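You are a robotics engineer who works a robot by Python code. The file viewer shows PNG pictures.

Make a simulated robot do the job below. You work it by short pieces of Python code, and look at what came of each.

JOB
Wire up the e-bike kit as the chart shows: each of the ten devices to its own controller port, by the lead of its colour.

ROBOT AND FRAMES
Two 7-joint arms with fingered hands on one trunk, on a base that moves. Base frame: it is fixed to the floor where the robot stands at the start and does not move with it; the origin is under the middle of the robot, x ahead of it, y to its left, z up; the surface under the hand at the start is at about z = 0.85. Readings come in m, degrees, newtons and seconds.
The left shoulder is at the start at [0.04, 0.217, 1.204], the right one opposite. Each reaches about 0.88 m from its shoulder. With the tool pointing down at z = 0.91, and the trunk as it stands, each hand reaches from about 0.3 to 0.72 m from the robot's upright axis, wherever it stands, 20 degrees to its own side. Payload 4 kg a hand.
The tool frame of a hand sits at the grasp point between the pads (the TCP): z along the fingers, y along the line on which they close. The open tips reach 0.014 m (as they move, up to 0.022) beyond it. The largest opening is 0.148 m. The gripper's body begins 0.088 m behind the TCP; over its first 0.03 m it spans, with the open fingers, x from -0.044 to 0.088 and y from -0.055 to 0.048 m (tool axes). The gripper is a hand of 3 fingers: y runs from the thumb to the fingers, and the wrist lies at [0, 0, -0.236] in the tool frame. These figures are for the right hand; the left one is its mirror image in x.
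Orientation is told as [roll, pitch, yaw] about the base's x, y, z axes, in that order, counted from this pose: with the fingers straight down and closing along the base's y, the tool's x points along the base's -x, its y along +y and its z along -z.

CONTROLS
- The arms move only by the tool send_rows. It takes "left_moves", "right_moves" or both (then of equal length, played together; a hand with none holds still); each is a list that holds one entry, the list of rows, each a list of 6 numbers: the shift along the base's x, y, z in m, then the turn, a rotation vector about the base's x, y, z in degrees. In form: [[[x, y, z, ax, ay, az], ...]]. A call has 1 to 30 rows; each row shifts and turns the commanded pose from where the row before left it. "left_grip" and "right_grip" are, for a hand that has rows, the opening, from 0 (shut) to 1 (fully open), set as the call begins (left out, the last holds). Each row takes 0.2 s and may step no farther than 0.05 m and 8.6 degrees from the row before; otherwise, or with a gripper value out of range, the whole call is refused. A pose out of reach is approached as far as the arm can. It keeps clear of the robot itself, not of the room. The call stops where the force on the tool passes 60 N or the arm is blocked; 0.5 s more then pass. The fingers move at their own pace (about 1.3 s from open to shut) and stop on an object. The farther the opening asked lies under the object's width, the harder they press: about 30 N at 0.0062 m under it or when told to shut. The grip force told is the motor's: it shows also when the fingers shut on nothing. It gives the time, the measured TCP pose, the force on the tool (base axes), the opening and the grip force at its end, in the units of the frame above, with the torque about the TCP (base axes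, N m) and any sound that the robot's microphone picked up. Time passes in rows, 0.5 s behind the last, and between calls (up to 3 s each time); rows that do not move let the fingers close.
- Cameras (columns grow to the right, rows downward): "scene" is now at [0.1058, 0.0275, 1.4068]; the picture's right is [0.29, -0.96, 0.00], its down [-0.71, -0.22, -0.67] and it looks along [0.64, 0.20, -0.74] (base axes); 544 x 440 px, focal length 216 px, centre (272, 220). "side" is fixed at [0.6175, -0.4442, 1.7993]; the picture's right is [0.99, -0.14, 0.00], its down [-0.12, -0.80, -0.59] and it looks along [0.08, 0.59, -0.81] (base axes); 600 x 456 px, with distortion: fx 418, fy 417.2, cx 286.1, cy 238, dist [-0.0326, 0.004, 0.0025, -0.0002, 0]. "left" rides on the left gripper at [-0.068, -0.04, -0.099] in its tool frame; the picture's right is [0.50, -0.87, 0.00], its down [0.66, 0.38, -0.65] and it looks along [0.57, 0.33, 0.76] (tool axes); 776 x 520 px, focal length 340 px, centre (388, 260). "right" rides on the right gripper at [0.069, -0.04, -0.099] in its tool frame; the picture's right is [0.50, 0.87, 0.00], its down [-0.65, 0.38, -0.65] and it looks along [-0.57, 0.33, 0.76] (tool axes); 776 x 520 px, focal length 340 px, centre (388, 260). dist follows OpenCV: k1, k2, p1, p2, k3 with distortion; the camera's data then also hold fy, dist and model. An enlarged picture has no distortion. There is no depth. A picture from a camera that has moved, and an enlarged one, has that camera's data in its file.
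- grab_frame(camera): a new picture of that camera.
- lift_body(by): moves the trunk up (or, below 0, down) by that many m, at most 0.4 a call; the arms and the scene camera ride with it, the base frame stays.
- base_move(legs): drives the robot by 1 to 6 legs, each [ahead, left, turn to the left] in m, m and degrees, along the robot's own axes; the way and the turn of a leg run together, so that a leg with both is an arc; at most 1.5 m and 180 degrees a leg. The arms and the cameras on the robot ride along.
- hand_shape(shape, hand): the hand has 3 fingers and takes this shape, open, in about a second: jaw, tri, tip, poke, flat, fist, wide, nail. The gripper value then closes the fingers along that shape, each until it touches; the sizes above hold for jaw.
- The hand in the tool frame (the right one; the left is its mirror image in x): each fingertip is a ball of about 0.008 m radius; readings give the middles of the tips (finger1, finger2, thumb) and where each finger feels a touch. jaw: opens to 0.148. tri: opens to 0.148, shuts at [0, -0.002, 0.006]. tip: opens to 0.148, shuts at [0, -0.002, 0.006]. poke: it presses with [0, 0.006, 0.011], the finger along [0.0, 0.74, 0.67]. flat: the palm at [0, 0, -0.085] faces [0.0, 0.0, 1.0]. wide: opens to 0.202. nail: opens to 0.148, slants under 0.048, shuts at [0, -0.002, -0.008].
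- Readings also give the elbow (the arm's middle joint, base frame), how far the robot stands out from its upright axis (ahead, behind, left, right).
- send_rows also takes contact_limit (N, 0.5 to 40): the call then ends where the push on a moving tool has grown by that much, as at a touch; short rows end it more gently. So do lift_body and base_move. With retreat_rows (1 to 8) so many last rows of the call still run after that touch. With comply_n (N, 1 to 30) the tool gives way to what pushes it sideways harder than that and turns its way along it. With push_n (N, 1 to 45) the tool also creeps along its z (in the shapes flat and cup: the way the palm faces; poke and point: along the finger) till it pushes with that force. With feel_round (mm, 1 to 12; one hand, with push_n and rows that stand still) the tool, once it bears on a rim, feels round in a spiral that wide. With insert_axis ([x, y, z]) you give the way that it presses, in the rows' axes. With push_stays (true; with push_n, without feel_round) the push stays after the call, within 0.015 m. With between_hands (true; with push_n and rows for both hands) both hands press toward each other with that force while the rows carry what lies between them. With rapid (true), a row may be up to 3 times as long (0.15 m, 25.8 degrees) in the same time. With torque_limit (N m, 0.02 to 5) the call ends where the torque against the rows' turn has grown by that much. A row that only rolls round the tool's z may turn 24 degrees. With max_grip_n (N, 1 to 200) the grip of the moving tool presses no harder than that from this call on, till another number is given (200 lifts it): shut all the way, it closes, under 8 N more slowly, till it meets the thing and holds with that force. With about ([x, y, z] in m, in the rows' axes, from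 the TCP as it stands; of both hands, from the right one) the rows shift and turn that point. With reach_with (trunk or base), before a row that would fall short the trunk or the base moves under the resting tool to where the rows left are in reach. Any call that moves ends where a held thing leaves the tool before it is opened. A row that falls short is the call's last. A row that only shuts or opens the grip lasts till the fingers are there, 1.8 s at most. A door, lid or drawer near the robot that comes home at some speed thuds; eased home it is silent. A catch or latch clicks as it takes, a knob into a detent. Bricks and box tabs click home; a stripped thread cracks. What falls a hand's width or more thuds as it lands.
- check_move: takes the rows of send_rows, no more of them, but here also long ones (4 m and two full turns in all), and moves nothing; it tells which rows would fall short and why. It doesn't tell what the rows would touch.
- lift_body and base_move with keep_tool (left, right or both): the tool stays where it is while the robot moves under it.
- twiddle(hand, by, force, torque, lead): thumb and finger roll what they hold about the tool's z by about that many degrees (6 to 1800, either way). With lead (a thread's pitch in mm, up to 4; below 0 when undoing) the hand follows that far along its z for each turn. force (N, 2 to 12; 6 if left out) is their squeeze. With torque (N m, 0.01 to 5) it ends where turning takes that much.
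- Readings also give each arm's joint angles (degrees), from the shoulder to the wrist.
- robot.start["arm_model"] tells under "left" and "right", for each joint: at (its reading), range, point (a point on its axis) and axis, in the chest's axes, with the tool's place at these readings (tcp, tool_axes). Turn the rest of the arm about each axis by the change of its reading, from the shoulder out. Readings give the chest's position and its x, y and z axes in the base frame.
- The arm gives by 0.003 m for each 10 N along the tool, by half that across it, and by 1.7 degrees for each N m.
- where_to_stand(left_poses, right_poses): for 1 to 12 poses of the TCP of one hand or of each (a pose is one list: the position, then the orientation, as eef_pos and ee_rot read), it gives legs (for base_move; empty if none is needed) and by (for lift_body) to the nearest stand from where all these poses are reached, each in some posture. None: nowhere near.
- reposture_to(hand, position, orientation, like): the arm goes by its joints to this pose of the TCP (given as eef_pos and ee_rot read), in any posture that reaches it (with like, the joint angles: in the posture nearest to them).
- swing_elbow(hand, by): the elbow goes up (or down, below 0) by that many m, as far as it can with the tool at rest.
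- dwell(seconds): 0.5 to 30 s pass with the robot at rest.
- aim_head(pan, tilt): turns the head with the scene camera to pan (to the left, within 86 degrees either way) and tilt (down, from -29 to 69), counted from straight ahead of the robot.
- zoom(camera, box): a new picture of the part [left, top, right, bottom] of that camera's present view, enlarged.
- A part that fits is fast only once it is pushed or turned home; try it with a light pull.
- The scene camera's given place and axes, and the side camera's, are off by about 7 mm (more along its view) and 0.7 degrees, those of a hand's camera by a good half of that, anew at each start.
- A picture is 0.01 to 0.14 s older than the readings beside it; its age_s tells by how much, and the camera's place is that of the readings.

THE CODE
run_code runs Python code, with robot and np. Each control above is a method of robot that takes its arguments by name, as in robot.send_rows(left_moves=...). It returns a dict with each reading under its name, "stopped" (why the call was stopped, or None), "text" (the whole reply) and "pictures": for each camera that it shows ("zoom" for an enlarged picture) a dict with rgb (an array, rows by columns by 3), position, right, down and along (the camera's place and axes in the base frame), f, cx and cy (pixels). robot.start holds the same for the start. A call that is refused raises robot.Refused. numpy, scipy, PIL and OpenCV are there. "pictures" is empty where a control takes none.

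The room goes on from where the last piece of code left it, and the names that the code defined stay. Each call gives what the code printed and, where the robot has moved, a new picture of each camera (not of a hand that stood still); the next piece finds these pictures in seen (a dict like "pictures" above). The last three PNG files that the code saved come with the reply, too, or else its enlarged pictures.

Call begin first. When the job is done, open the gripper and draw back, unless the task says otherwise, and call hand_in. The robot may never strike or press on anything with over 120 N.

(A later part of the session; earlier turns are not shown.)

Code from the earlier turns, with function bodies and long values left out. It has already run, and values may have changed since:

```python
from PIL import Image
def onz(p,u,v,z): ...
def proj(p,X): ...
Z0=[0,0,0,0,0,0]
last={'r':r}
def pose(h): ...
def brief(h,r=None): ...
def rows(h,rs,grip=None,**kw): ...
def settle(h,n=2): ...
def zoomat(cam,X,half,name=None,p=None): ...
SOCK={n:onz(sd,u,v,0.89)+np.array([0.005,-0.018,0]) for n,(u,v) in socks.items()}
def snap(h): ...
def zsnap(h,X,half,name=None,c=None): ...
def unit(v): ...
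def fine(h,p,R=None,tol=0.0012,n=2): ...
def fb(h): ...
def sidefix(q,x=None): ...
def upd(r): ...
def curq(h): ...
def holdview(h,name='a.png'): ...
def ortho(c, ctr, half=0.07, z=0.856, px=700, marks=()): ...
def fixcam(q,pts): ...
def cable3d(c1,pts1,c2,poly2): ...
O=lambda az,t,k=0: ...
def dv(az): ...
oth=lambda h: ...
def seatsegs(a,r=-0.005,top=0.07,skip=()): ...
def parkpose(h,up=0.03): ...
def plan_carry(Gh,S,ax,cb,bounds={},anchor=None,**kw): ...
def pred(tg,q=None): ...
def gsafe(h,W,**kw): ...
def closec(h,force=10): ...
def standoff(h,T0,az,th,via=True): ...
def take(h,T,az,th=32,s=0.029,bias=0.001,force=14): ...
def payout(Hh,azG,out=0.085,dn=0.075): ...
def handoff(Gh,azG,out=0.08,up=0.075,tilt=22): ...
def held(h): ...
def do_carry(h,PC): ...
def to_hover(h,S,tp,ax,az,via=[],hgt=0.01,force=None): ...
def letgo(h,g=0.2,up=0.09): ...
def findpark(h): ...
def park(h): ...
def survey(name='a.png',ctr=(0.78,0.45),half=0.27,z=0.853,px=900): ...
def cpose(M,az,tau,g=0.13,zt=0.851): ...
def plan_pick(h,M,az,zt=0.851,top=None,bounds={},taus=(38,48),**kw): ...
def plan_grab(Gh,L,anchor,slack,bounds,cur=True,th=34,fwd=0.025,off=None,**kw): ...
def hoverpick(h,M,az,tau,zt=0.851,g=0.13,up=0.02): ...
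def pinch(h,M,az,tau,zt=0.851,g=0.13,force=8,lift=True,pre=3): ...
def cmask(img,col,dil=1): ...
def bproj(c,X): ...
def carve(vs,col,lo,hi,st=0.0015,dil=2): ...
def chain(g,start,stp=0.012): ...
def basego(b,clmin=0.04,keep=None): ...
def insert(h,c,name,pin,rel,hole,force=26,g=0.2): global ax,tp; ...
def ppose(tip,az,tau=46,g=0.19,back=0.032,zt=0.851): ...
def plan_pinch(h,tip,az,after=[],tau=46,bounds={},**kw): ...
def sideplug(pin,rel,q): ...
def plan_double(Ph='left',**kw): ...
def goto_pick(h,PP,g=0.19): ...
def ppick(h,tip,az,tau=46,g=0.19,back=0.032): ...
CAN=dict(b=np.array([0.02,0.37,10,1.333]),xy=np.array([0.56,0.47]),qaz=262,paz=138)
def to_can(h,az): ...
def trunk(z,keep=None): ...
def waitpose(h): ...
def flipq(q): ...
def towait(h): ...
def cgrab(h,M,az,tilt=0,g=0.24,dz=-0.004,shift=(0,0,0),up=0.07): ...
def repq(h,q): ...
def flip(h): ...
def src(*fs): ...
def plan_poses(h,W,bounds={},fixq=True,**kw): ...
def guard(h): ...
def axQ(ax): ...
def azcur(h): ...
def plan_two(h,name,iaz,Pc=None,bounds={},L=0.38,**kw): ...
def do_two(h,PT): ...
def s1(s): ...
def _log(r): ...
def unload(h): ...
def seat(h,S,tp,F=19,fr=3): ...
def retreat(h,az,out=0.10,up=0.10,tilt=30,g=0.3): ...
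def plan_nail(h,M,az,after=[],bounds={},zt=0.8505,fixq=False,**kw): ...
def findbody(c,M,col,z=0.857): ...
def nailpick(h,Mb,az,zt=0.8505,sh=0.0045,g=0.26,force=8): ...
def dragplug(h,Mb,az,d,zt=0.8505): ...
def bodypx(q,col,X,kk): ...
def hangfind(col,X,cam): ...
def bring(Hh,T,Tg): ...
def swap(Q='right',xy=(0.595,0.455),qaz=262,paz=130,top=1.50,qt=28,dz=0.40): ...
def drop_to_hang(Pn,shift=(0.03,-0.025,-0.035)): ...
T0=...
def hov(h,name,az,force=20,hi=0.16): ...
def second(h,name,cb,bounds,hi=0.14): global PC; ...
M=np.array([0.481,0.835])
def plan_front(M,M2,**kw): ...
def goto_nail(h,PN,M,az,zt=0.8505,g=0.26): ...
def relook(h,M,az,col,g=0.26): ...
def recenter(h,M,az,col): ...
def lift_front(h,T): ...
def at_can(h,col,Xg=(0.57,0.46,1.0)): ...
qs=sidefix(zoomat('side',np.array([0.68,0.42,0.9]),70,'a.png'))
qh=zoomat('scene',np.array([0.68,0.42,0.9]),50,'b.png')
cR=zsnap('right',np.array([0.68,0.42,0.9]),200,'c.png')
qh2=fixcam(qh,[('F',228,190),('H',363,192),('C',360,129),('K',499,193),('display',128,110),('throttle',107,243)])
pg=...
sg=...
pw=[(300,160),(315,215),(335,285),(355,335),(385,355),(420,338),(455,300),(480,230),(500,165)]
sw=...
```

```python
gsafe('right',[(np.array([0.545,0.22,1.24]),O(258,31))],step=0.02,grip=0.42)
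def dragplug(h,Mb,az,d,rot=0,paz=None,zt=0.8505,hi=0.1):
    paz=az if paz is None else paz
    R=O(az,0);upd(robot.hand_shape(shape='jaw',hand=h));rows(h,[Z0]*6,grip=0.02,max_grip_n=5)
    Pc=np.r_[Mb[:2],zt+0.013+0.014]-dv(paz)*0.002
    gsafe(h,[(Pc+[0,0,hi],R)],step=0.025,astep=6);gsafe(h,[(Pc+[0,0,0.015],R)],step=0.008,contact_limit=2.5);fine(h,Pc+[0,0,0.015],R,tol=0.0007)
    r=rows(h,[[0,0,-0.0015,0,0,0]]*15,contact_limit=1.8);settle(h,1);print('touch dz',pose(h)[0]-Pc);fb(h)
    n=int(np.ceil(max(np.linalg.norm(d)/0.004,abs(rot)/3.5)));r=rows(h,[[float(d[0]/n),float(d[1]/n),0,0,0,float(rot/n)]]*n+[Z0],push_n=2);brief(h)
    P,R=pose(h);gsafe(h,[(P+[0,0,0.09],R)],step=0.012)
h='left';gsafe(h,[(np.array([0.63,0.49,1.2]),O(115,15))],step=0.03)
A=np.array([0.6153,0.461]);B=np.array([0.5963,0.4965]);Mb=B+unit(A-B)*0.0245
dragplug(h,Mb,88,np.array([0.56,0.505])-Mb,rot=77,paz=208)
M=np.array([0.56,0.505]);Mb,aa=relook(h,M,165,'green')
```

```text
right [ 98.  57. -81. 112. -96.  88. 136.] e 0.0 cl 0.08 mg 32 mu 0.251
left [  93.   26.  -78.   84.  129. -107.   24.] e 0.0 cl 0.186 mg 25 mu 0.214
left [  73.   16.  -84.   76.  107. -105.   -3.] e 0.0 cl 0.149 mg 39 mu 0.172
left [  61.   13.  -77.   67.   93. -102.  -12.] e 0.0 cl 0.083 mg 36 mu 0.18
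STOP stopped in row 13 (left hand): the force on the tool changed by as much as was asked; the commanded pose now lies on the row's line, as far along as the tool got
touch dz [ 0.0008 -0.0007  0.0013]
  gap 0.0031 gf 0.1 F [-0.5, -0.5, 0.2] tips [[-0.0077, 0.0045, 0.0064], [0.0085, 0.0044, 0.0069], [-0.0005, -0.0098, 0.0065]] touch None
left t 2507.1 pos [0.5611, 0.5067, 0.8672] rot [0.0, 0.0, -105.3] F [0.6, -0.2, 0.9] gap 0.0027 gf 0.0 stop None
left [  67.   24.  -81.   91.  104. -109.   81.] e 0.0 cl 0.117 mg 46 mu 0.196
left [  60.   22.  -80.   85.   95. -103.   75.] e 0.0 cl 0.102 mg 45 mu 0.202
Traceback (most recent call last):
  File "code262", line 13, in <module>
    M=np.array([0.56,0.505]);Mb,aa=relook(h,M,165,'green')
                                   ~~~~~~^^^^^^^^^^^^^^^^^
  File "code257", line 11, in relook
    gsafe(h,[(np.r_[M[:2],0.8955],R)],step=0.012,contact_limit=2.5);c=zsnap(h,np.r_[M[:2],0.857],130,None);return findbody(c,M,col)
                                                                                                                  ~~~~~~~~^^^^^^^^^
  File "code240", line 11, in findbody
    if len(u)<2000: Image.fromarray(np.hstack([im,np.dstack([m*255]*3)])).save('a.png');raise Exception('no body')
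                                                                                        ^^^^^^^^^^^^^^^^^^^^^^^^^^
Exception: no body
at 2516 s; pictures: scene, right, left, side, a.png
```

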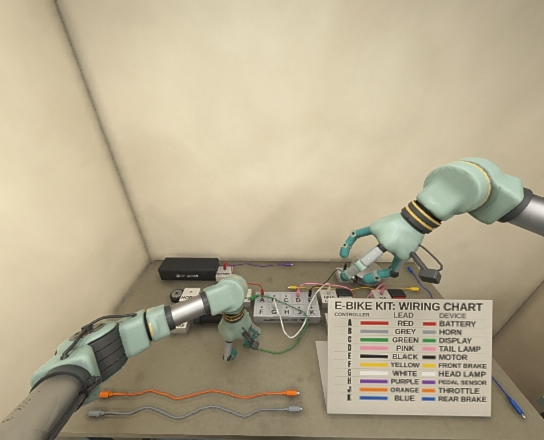

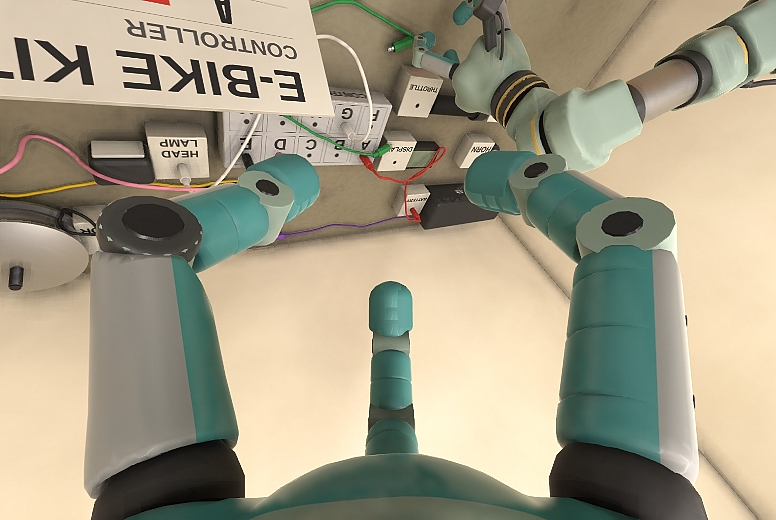

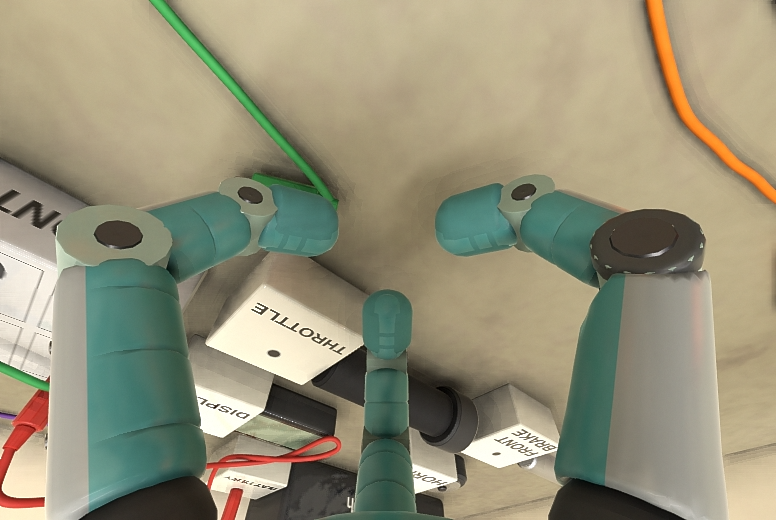

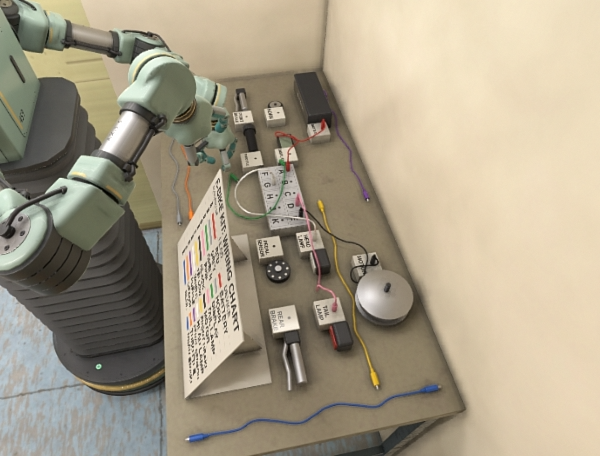

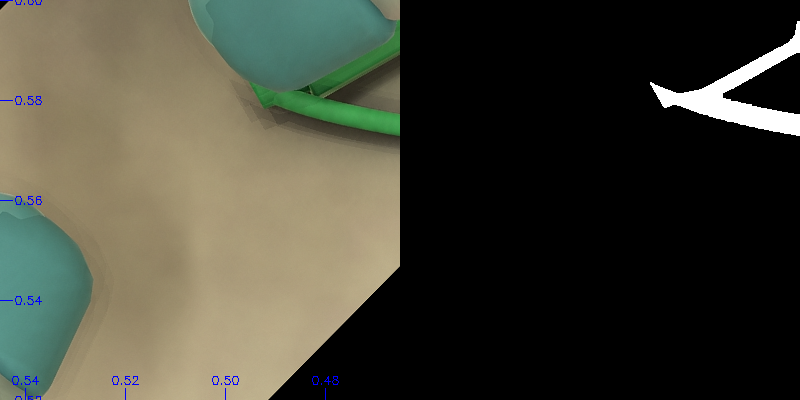

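```python
def dragplug(h,Mb,az,d,rot=0,paz=None,zt=0.8505,hi=0.1):
    paz=az if paz is None else paz
    R=O(az,0);upd(robot.hand_shape(shape='jaw',hand=h));rows(h,[Z0]*6,grip=0.02,max_grip_n=5)
    Pc=np.r_[Mb[:2],zt+0.013+0.014]-dv(paz)*0.002
    gsafe(h,[(Pc+[0,0,hi],R)],step=0.025,astep=6);gsafe(h,[(Pc+[0,0,0.004],R)],step=0.008,contact_limit=3);fine(h,Pc+[0,0,0.004],R,tol=0.0007)
    for i in range(4):
        r=rows(h,[Z0]*4,push_n=2)
        if r.get(h+'_touch'): break
    print('touch dz',pose(h)[0]-Pc);fb(h)
    n=int(np.ceil(max(np.linalg.norm(d)/0.004,abs(rot)/3.5)));r=rows(h,[[float(d[0]/n),float(d[1]/n),0,0,0,float(rot/n)]]*n+[Z0],push_n=2);brief(h)
    P,R=pose(h);gsafe(h,[(P+[0,0,0.09],R)],step=0.012)
P,R=pose(h);gsafe(h,[(P+[0,0,0.06],R),(np.array([0.59,0.475,0.955]),O(90,0))],step=0.015,astep=6)
M=np.array([0.593,0.473]);c=zsnap(h,np.r_[M,0.857],130,None);Mb,aa=findbody(c,M,'green')
assert abs(aa-120)<20
Mb=Mb+dv(aa+180)[:2]*0.0015
dragplug(h,Mb,aa-30,np.array([0.55,0.51])-Mb,rot=195-aa,paz=aa+90)
M=np.array([0.55,0.51]);Mb,aa=relook(h,M,165,'green')
```

```text
left [  69.   18.  -83.   81.  104. -105.    2.] e 0.0 cl 0.13 mg 41 mu 0.171
body [0.5906 0.4749] axis az 122.4 len 0.038 wid 0.0134
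left [  67.   17.  -75.   82.  106. -115.    8.] e 0.0 cl 0.128 mg 40 mu 0.167
left [  58.   14.  -74.   72.   91. -105.   -4.] e 0.0 cl 0.074 mg 37 mu 0.177
touch dz [-0.0001  0.001  -0.0011]
  gap 0.0033 gf 0.1 F [0.0, 0.2, 2.4] tips [[-0.0077, 0.0055, 0.0051], [0.0074, 0.0046, 0.0067], [0.0004, -0.0106, 0.0061]] touch [None, [0.0036, 0.0073, 0.0154], [-0.0057, -0.011, 0.0152]]
left t 2541.3 pos [0.5509, 0.5114, 0.8674] rot [0.2, 0.0, -104.8] F [-0.2, 0.3, 0.0] gap 0.004 gf 0.0 stop None
left [  65.   26.  -79.   94.  104. -111.   83.] e 0.0 cl 0.119 mg 47 mu 0.199
left [  58.   24.  -78.   88.   95. -106.   76.] e 0.0 cl 0.107 mg 47 mu 0.205
Traceback (most recent call last):
  File "code263", line 17, in <module>
    M=np.array([0.55,0.51]);Mb,aa=relook(h,M,165,'green')
                                  ~~~~~~^^^^^^^^^^^^^^^^^
  File "code257", line 11, in relook
    gsafe(h,[(np.r_[M[:2],0.8955],R)],step=0.012,contact_limit=2.5);c=zsnap(h,np.r_[M[:2],0.857],130,None);return findbody(c,M,col)
                                                                                                                  ~~~~~~~~^^^^^^^^^
  File "code240", line 11, in findbody
    if len(u)<2000: Image.fromarray(np.hstack([im,np.dstack([m*255]*3)])).save('a.png');raise Exception('no body')
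                                                                                        ^^^^^^^^^^^^^^^^^^^^^^^^^^
Exception: no body
at 2551 s; pictures: scene, left, side, a.png
```

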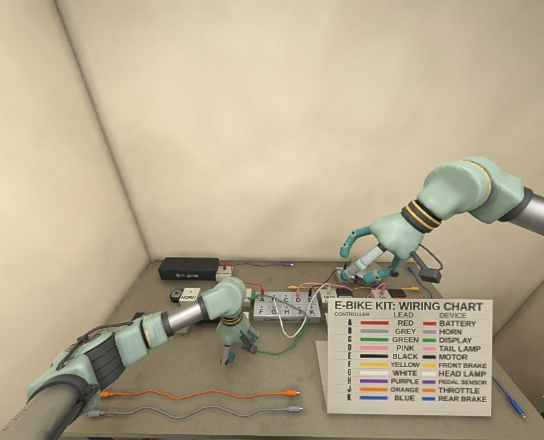

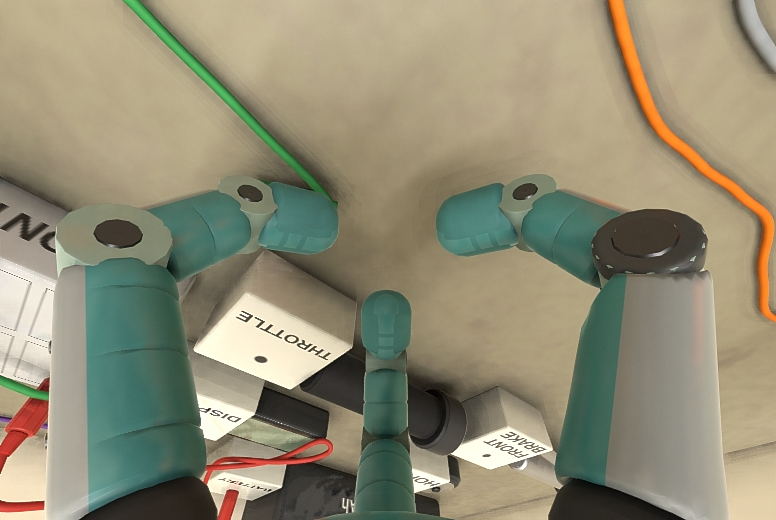

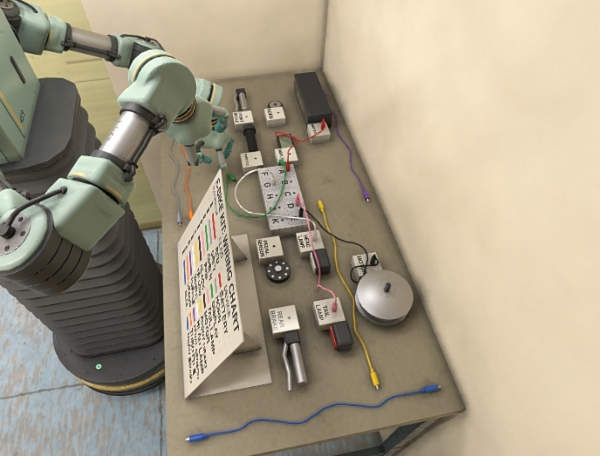

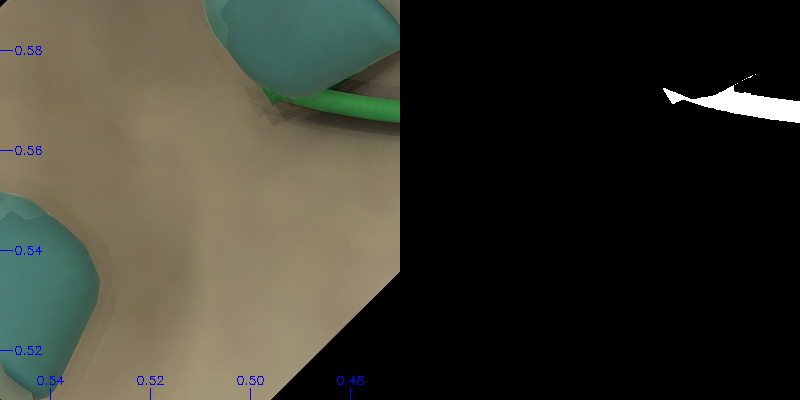

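```python
P,R=pose(h);gsafe(h,[(P+[0,0,0.1],R),(np.array([0.63,0.47,1.1]),O(150,10))],step=0.02,astep=6);upd(robot.hand_shape(shape='jaw',hand=h));rows(h,[Z0]*4,grip=0.26)
gsafe('right',[(np.array([0.56,0.12,1.30]),O(252,31))],step=0.02)
PP=plan_poses(h,[pose(h),(np.array([0.712,0.33,1.0]),O(150,4)),(np.array([0.712,0.33,0.91]),O(150,4)),(np.array([0.70,0.36,1.2]),O(140,20))],dict(bh=(-20,5),by=(0.22,0.37),bz=(1.27,1.333)))
basego(PP['steps'][0]['b'],keep=h);trunk(PP['steps'][0]['b'][3],h)
gsafe(h,[(np.array([0.712,0.33,1.0]),O(150,4)),(np.array([0.712,0.33,0.965]),O(150,4))],step=0.015)
X=np.array([0.712,0.33,0.915]);cL=zsnap(h,X,200,'a.png');qs=sidefix(zoomat('side',X,50,'b.png'));qh=zoomat('scene',X,35,'c.png')
```

```text
left [  84.   21.  -82.   87.  113. -106.   64.] e 0.0 cl 0.132 mg 44 mu 0.176
right [107.  65. -82. 101. -95. 102. 121.] e 0.0 cl 0.137 mg 35 mu 0.209
score 38.8 mg 45 cl 0.043 mu 1.000 err 0.0000 b [  0.02    0.223 -20.      1.321] {'bx': 0.06, 'by': 0.22, 'bh': -20.0, 'bz': 1.32}
   left [  66.   69.  -56.   99.  118. -114.   55.] [  82.   53.  -58.   86.  119. -118.   49.]
base path tr 0.1 42
base [  0.0247   0.2255 -19.9      1.3324] None
left [  66.   38.  -67.   64.  101. -101.   44.] e 0.0 cl 0.043 mg 49 mu 0.506
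at 2572 s; pictures: scene, right, left, side, a.png, b.png, c.png
```

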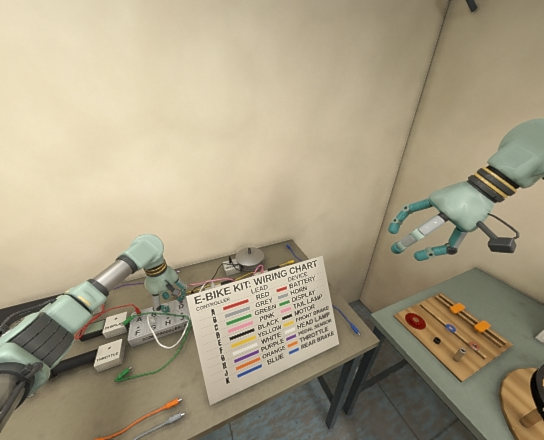

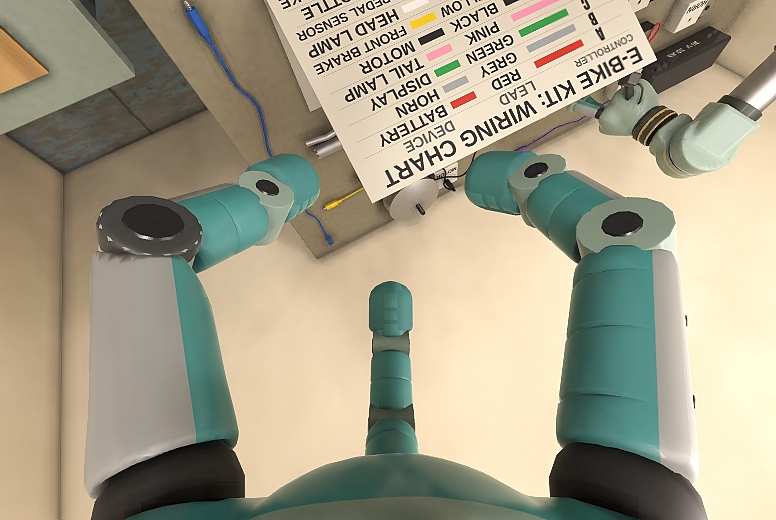

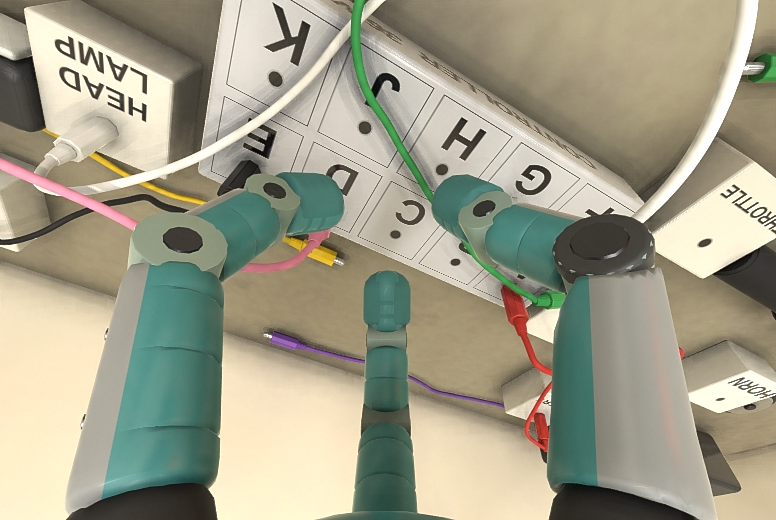

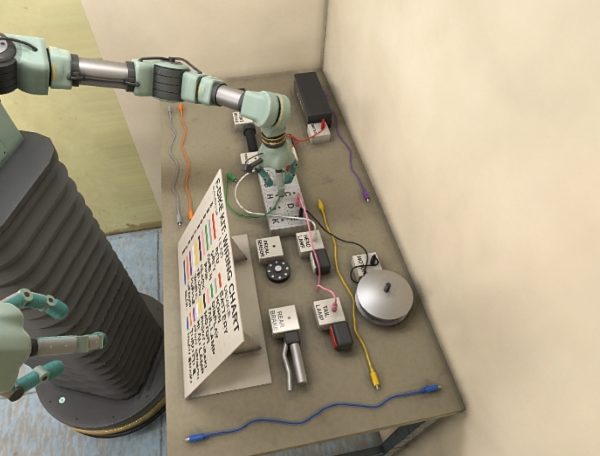

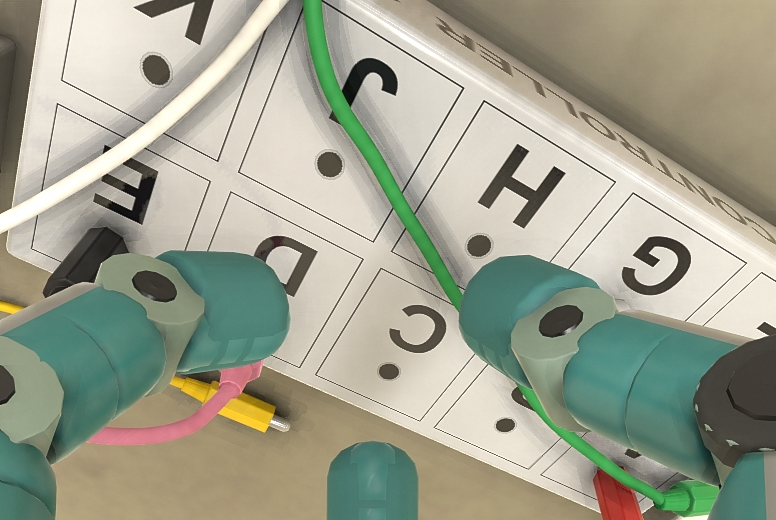

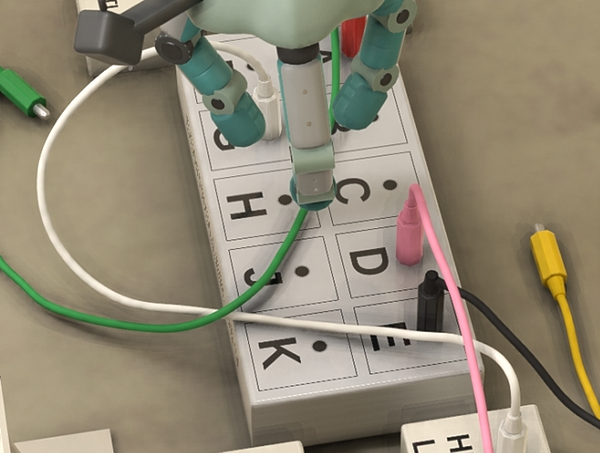

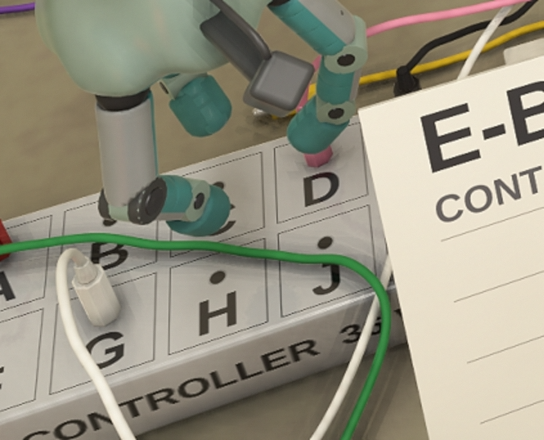

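```python
qs2=fixcam(qs,[('C',390,184),('H',285,200),('J',302,271),('K',319,346)])
print([(proj(cL,SOCK[n])-p).round(1) for n,p in [('J',(329,164)),('H',(480,245)),('C',(389,371)),('K',(156,69))]])
Xg=cable3d(cL,[(313,10),(322,70),(345,115),(375,163),(405,212),(435,262),(458,300),(540,408),(580,447),(620,475)],qs2,[(150,328),(190,324),(225,311),(255,288),(285,248),(305,210),(325,160),(335,125),(336,80),(335,30)])
```

```text
fixcam [ 0.001  -0.0009 -0.0001  0.0003  0.0001  0.0012] 0.8
[array([-1.2,  1.2]), array([-2.9,  2. ]), array([-1.6,  0.8]), array([-0.5,  2.1])]
(313, 10) [0.6779 0.2897 0.8989] [0.0001, 0.0001]
(322, 70) [0.6868 0.2967 0.8997] [0.0001, 0.0001]
(345, 115) [0.6932 0.3058 0.8987] [0.0001, 0.0001]
(375, 163) [0.7004 0.318  0.8946] [0.0002, 0.0002]
(405, 212) [0.7082 0.3317 0.8929] [0.0002, 0.0002]
(435, 262) [0.7166 0.3469 0.8929] [0.0001, 0.0001]
(458, 300) [0.7225 0.3589 0.8939] [0.0002, 0.0002]
(540, 408) [0.7391 0.4024 0.8993] [0.0, 0.0]
(580, 447) [0.7421 0.4209 0.9043] [0.0001, 0.0001]
(620, 475) [0.7448 0.4408 0.904 ] [0.0002, 0.0002]
at 2572 s; pictures: none, as the robot has not moved
```

```python
gsafe(h,[(np.array([0.70,0.36,1.05]),O(140,4)),(np.array([0.60,0.48,1.03]),O(100,0)),(np.array([0.59,0.48,0.94]),O(85,0))],step=0.02,grip=0.4)
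c=snap(h);Image.fromarray(ortho(c,(0.59,0.46),0.08,0.856,640)).save('a.png')
```

```text
left [ 54.  66. -71.  95. 103. -94. -19.] e 0.0 cl 0.045 mg 46 mu 0.512
at 2577 s; pictures: scene, left, side, a.png
```

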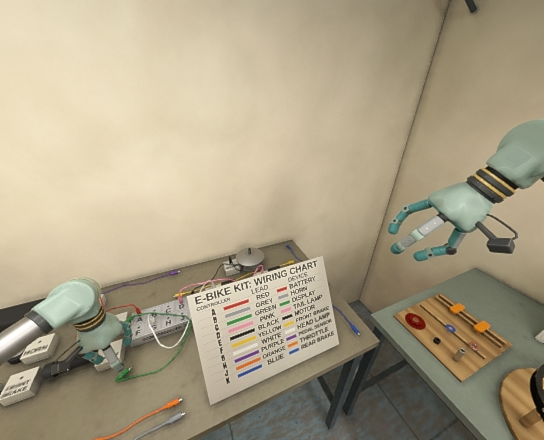

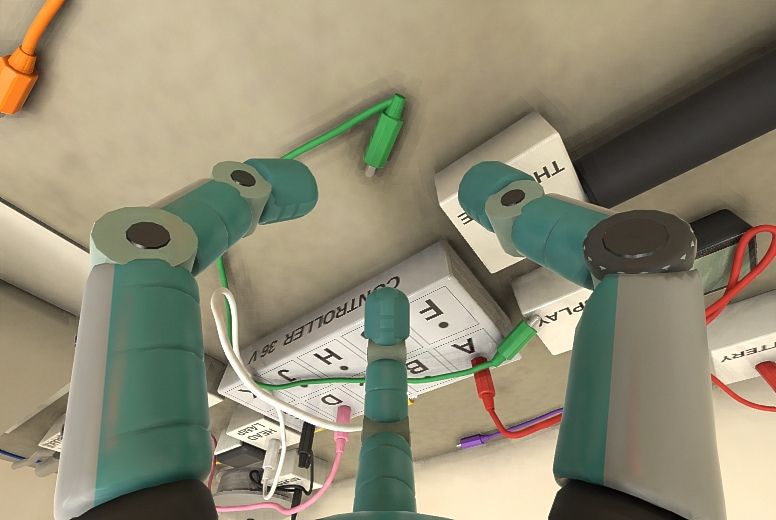

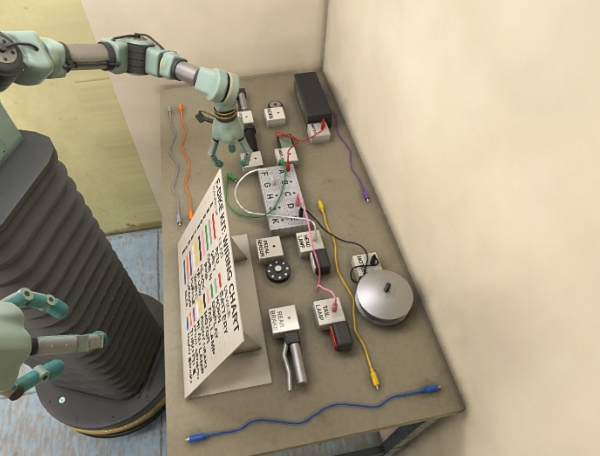

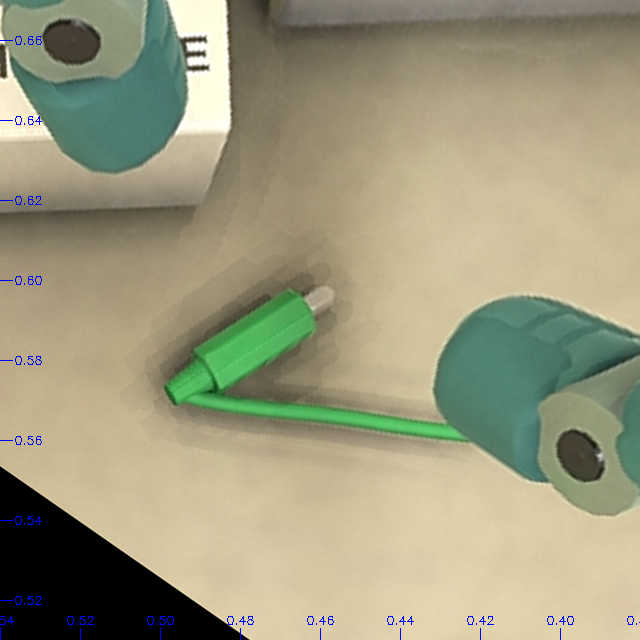

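```python
Mb=np.array([0.597,0.457])+dv(121)[:2]*0.022
gsafe(h,[(np.array([0.59,0.48,1.0]),O(90,0))],step=0.02)
dragplug(h,Mb,91,dv(211)[:2]*0.04,paz=211)
gsafe(h,[(np.array([0.56,0.47,0.94]),O(90,0))],step=0.02,grip=0.4);settle(h,2)
c=snap(h);Image.fromarray(ortho(c,(0.56,0.45),0.08,0.856,640)).save('a.png')
```

```text
left [  49.   66.  -53.   99.  111. -112.   -6.] e 0.0 cl 0.153 mg 45 mu 0.55
left [  44.   64.  -49.   99.  107. -111.   -5.] e 0.0 cl 0.152 mg 45 mu 0.551
left [ 34.  58. -48.  89.  94. -98. -16.] e 0.0 cl 0.08 mg 49 mu 0.545
touch dz [ 0.0019  0.0001 -0.0008]
  gap 0.0027 gf 0.1 F [0.0, 0.0, 0.1] tips [[-0.0075, 0.0049, 0.0055], [0.0098, 0.0042, 0.0056], [0.0, -0.0104, 0.0059]] touch [None, [0.0049, 0.0081, 0.0146], None]
left t 2596.6 pos [0.5557, 0.4551, 0.8763] rot [0.4, -0.2, -178.8] F [-0.3, -0.4, 0.0] gap 0.0019 gf 0.0 stop None
left [  42.   65.  -52.  106.  106. -108.    1.] e 0.0 cl 0.116 mg 38 mu 0.549
left [  37.   64.  -48.  103.  101. -106.   -5.] e 0.0 cl 0.134 mg 41 mu 0.552
at 2600 s; pictures: scene, left, side, a.png
```

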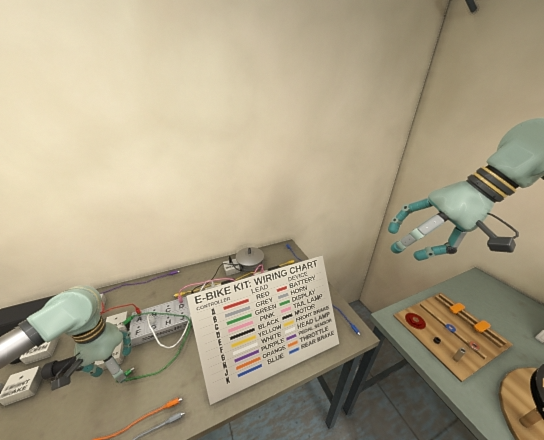

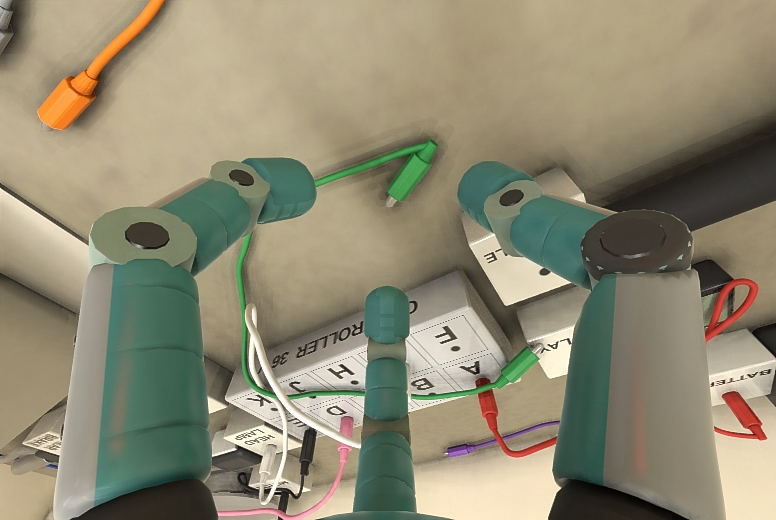

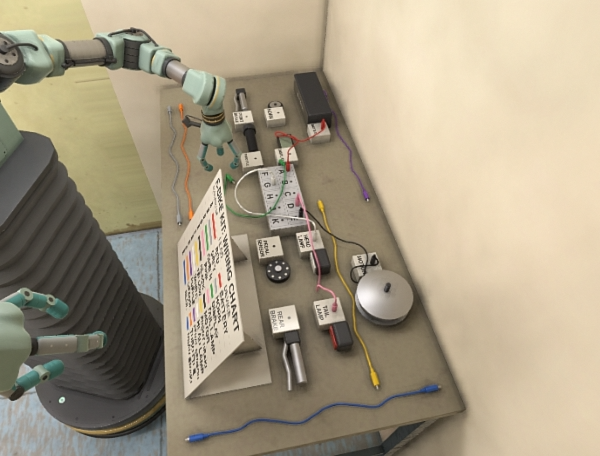

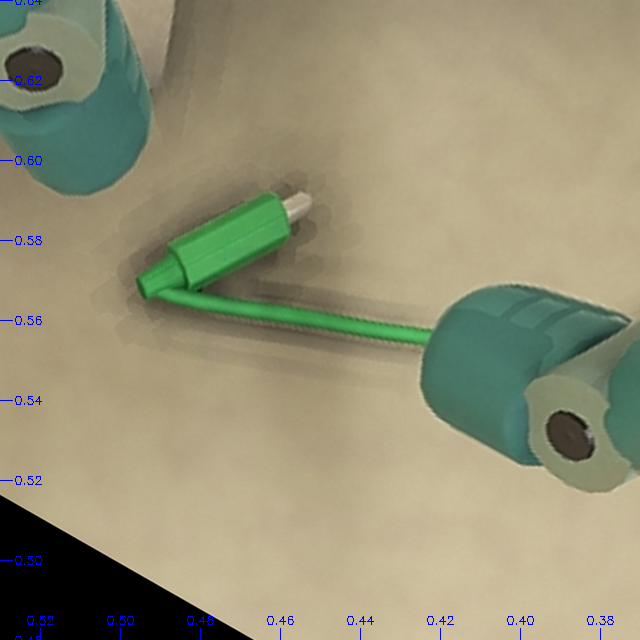

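```python
gsafe(h,[(np.array([0.60,0.47,1.10]),O(140,5))],step=0.02,astep=6)
trunk(1.333,h);basego(CAN['b'],keep=h)
gsafe('right',[(np.array([0.545,0.20,1.25]),O(258,31))],step=0.02,grip=0.42)
upd(robot.hand_shape(shape='nail',hand=h));rows(h,[Z0]*4,grip=0.31)
M=np.array([0.5805,0.472]);gsafe(h,[(np.r_[M,1.02],O(208,0)),(np.r_[M,0.905],O(208,0))],step=0.012,astep=6,contact_limit=2.5)
c=zsnap(h,np.r_[M,0.857],170,None);Mb,aa=findbody(c,M,'green')
```

```text
left [  70.   70.  -65.  103.  122. -114.   49.] e 0.0 cl 0.146 mg 40 mu 0.554
base path tr 0.1 29
base [0.0689 0.3645 3.5    1.3344] None
right [ 99.  58. -80. 112. -95.  90. 135.] e 0.0 cl 0.126 mg 32 mu 0.201
left [ 69.  19. -92.  81. 100. -94. 117.] e 0.0 cl 0.093 mg 42 mu 0.178
body [0.5777 0.4765] axis az 121.2 len 0.0327 wid 0.0145
at 2624 s; pictures: scene, right, left, side, a.png
```

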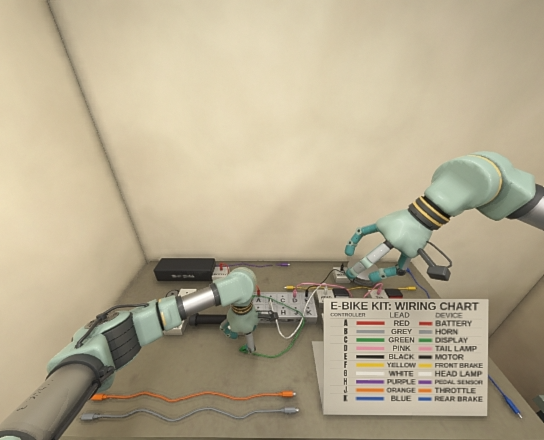

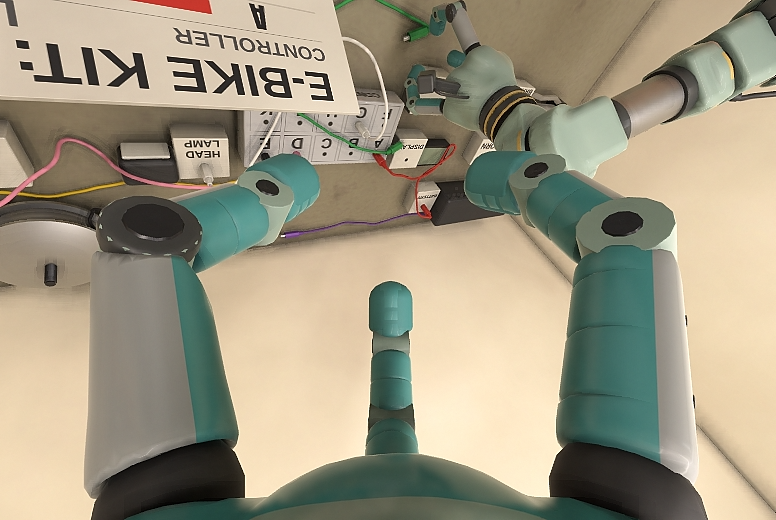

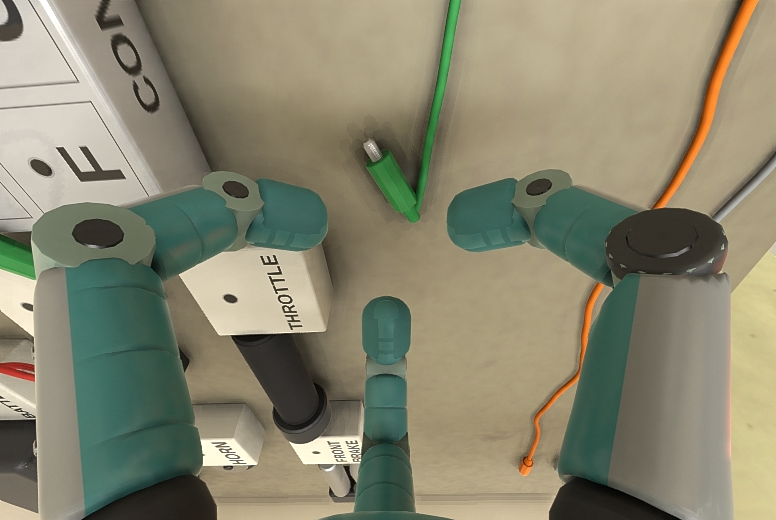

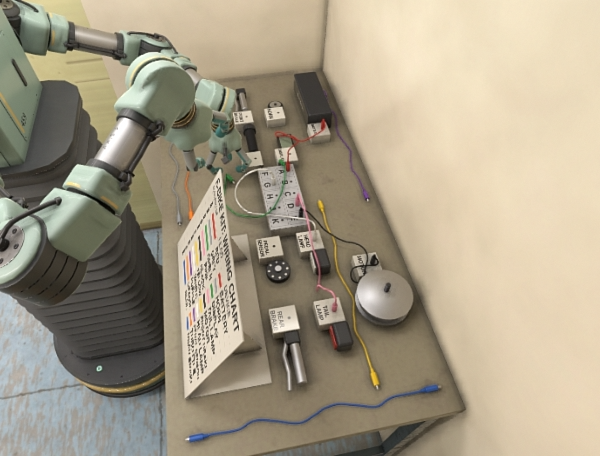

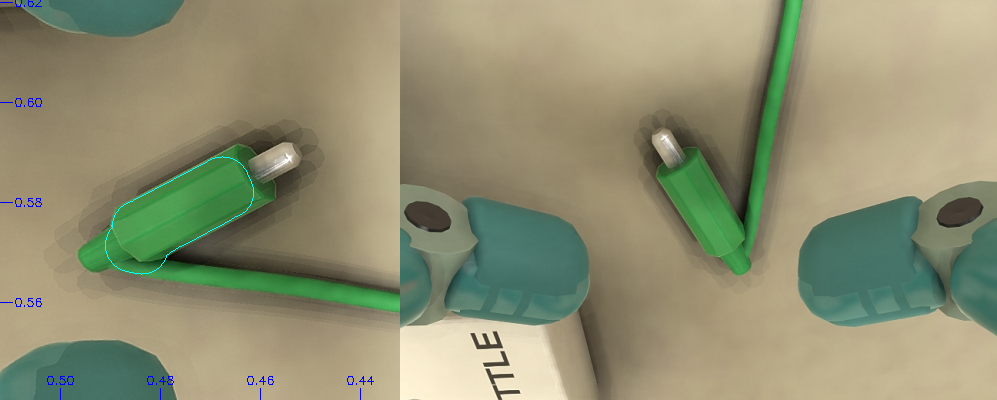

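```python
ok=nailpick(h,np.array([0.5795,0.4735]),208,sh=0.001,g=0.31,force=8)
qh=zoomat('scene',np.array([0.58,0.46,0.87]),30,'b.png')
```

```text
left [  59.   18.  -78.   79.   94. -104.  116.] e 0.0 cl 0.088 mg 41 mu 0.212
left t 2630.0 pos [0.58, 0.475, 0.8533] rot [-0.1, -0.1, -61.8] F [0.1, -0.1, 0.4] gap 0.0476 gf 0.0 stop None
left t 2631.1 pos [0.5811, 0.4741, 0.8492] rot [0.0, -0.1, -61.8] F [-0.3, 0.2, 3.2] gap 0.0479 gf 0.1 stop None
  gap 0.0183 gf 4.9 F [-0.7, -1.0, 2.6] tips [[-0.0113, 0.0076, -0.0092], [0.0158, 0.0108, -0.0088], [0.0001, -0.017, -0.0078]] touch [[-0.0112, 0.0021, -0.0091], [0.0132, 0.0037, -0.0081], [-0.0009, -0.0126, -0.0041]]
  gap 0.0136 gf 6.1 F [-0.6, 0.0, 0.4] tips [[-0.0084, 0.005, -0.0111], [0.0127, 0.0082, -0.0096], [-0.0003, -0.0139, -0.0083]] touch [[-0.0069, 0.0011, -0.0104], [0.0093, 0.0029, -0.0082], [-0.0007, -0.0117, -0.0086]]
at 2636 s; pictures: scene, left, side, a.png, b.png
```

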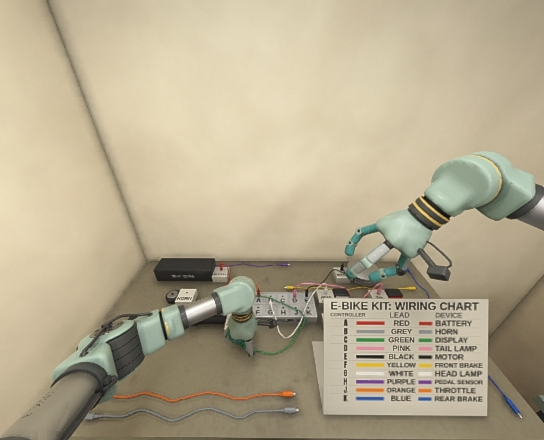

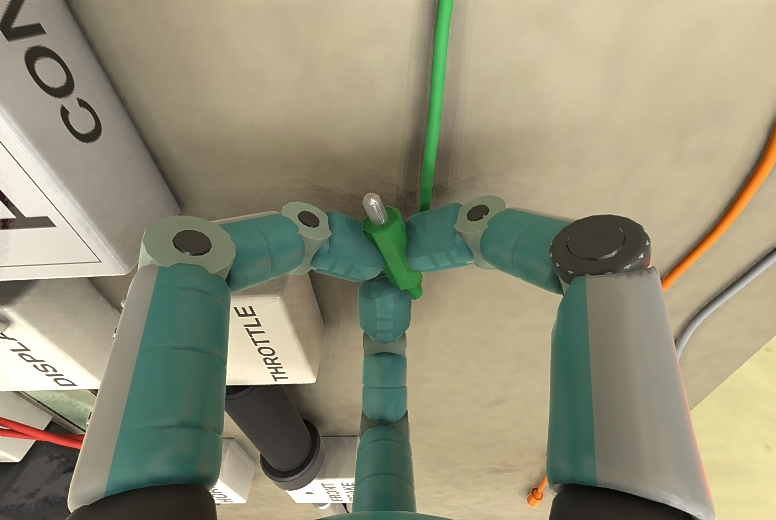

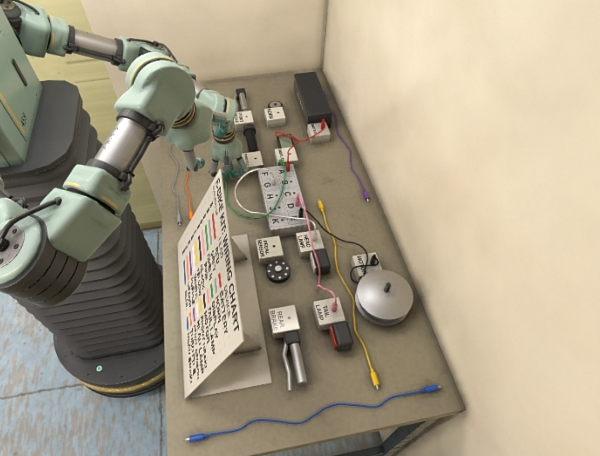

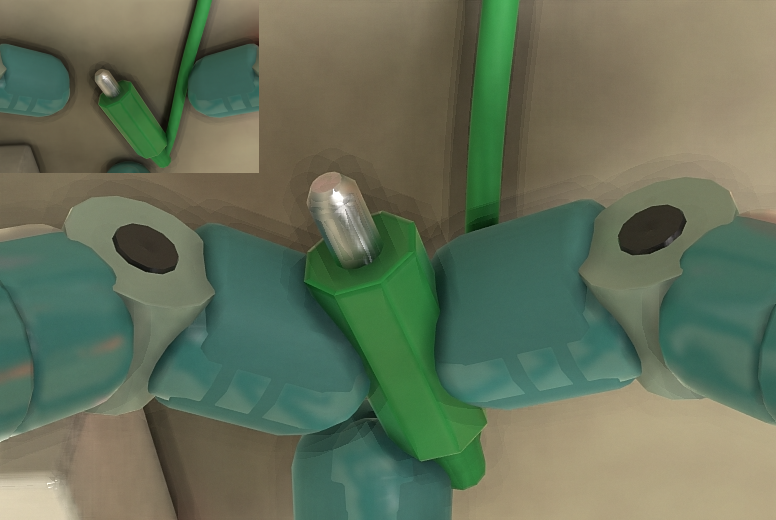

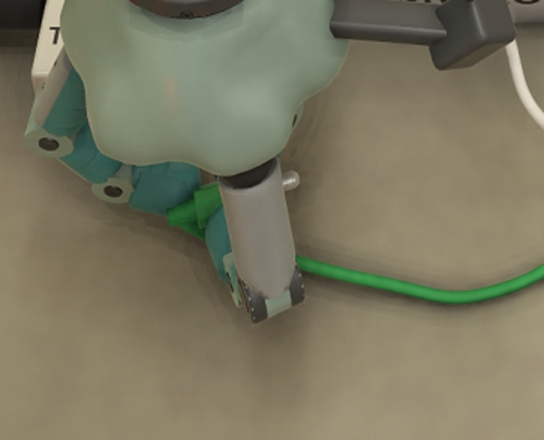

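```python
r=gsafe(h,[(np.array([0.555,0.45,0.93]),O(200,0)),(np.array([0.55,0.42,0.99]),O(190,5))],step=0.012);fb(h)
c=holdview(h,'a.png');qh=zoomat('scene',np.array([0.62,0.38,0.92]),55,'b.png')
```

```text
left [  76.   17.  -91.   97.  104. -105.  121.] e 0.0 cl 0.054 mg 40 mu 0.123
  gap 0.0128 gf 5.7 F [-0.9, 1.1, 0.3] tips [[-0.0076, 0.0049, -0.0098], [0.0118, 0.0086, -0.0094], [-0.0004, -0.0141, -0.0083]] touch [[-0.0072, 0.0011, -0.0103], [0.0093, 0.0021, -0.0095], [0.0003, -0.0106, -0.0089]]
at 2642 s; pictures: scene, left, side, a.png, b.png
```

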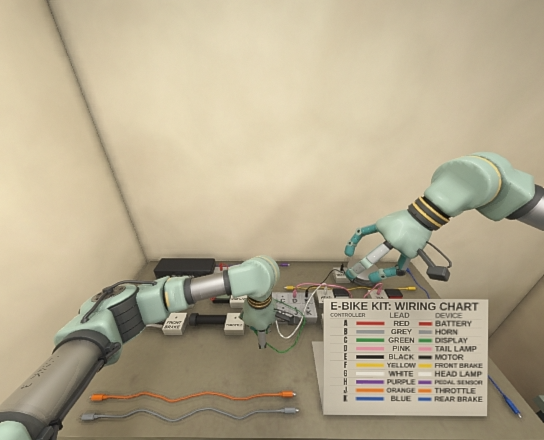

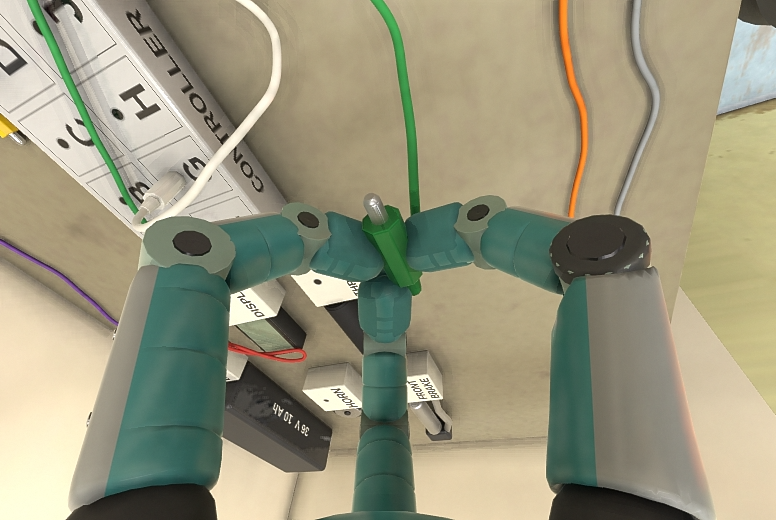

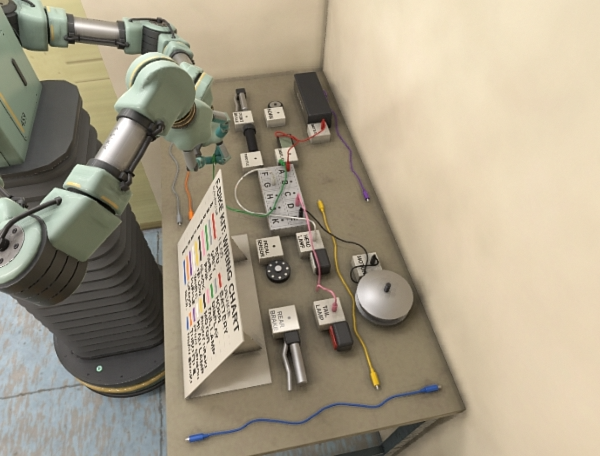

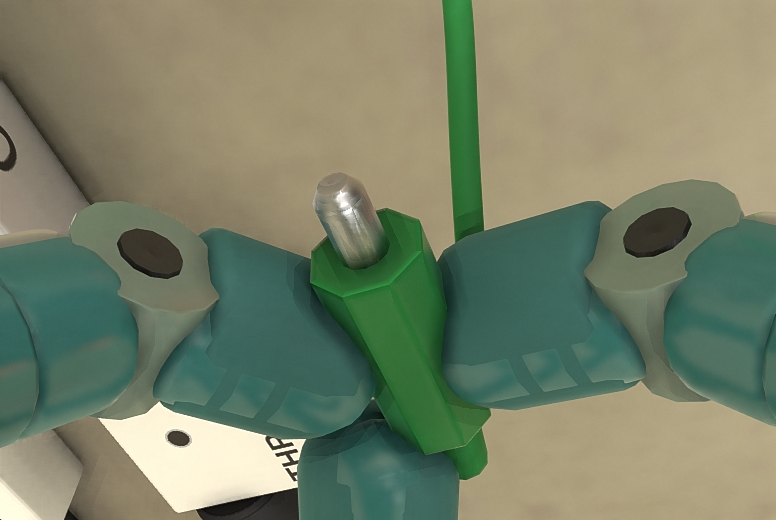

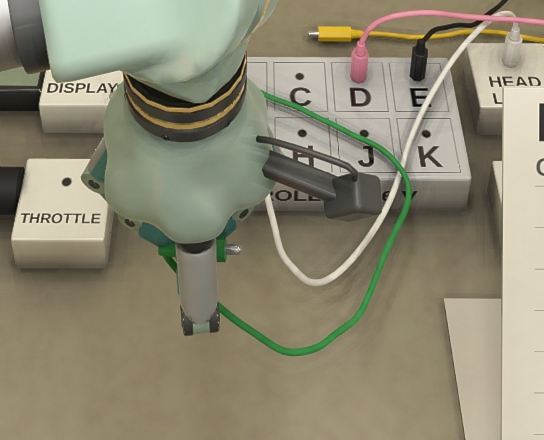

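```python
W=[(np.array([0.59,0.42,1.12]),O(170,12)),(np.array([0.67,0.41,1.27]),O(150,25))]
gsafe(h,W,step=0.018,astep=5);guard(h);print(last['r'][h+'_force'])
gsafe(h,[(np.array([0.71,0.43,1.42]),O(138,33)),(np.array([0.68,0.44,1.52]),O(132,36)),(np.array([0.595,0.455,1.52]),O(132,36))],step=0.016,astep=5);fb(h);guard(h)
Pw,Rw=waitpose('right');gsafe('right',[(Pw+[0,0,0.02],Rw)],step=0.02)
T0=hangfind('green',[0.60,0.46,1.01],'right');T0=bring(h,T0,[0.598,0.468,0.99]);guard(h)
c=standoff('right',T0,262,33,via=False);fb(h)
```

```text
left [ 100.   18.  -78.   84.  117. -102.   65.] e 0.0 cl 0.068 mg 40 mu 0.119
[0.7, 0.4, 0.0]
left [ 119.   24.  -63.   75.  144. -119.   51.] e 0.0 cl 0.149 mg 20 mu 0.184
  gap 0.0114 gf 5.2 F [-0.6, 0.3, -0.9] tips [[-0.0066, 0.0058, -0.0098], [0.0121, 0.0071, -0.0104], [-0.0004, -0.0141, -0.0083]] touch [[-0.0059, -0.001, -0.0077], [0.0093, 0.0021, -0.0091], [0.0003, -0.0114, -0.0081]]
right [  88.   43.  -80.  107. -104.   81.  141.] e 0.0 cl 0.052 mg 31 mu 0.207
hang [0.6166 0.4664 1.004 ] [0.0011, 0.0011]
left [ 117.   26.  -60.   82.  144. -121.   58.] e 0.0 cl 0.19 mg 20 mu 0.201
right [  71.   25.  -74.   97. -123.   79.  147.] e 0.0 cl 0.036 mg 25 mu 0.186
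  gap 0.0115 gf 5.4 F [0.2, -0.6, -0.3] tips [[-0.0082, 0.0048, -0.0102], [0.0124, 0.0082, -0.0104], [-0.0004, -0.0141, -0.0083]] touch [[-0.0057, 0.0, -0.0086], [0.0089, 0.0013, -0.0083], [0.0003, -0.0119, -0.0076]]
at 2665 s; pictures: scene, right, left, side, a.png
```

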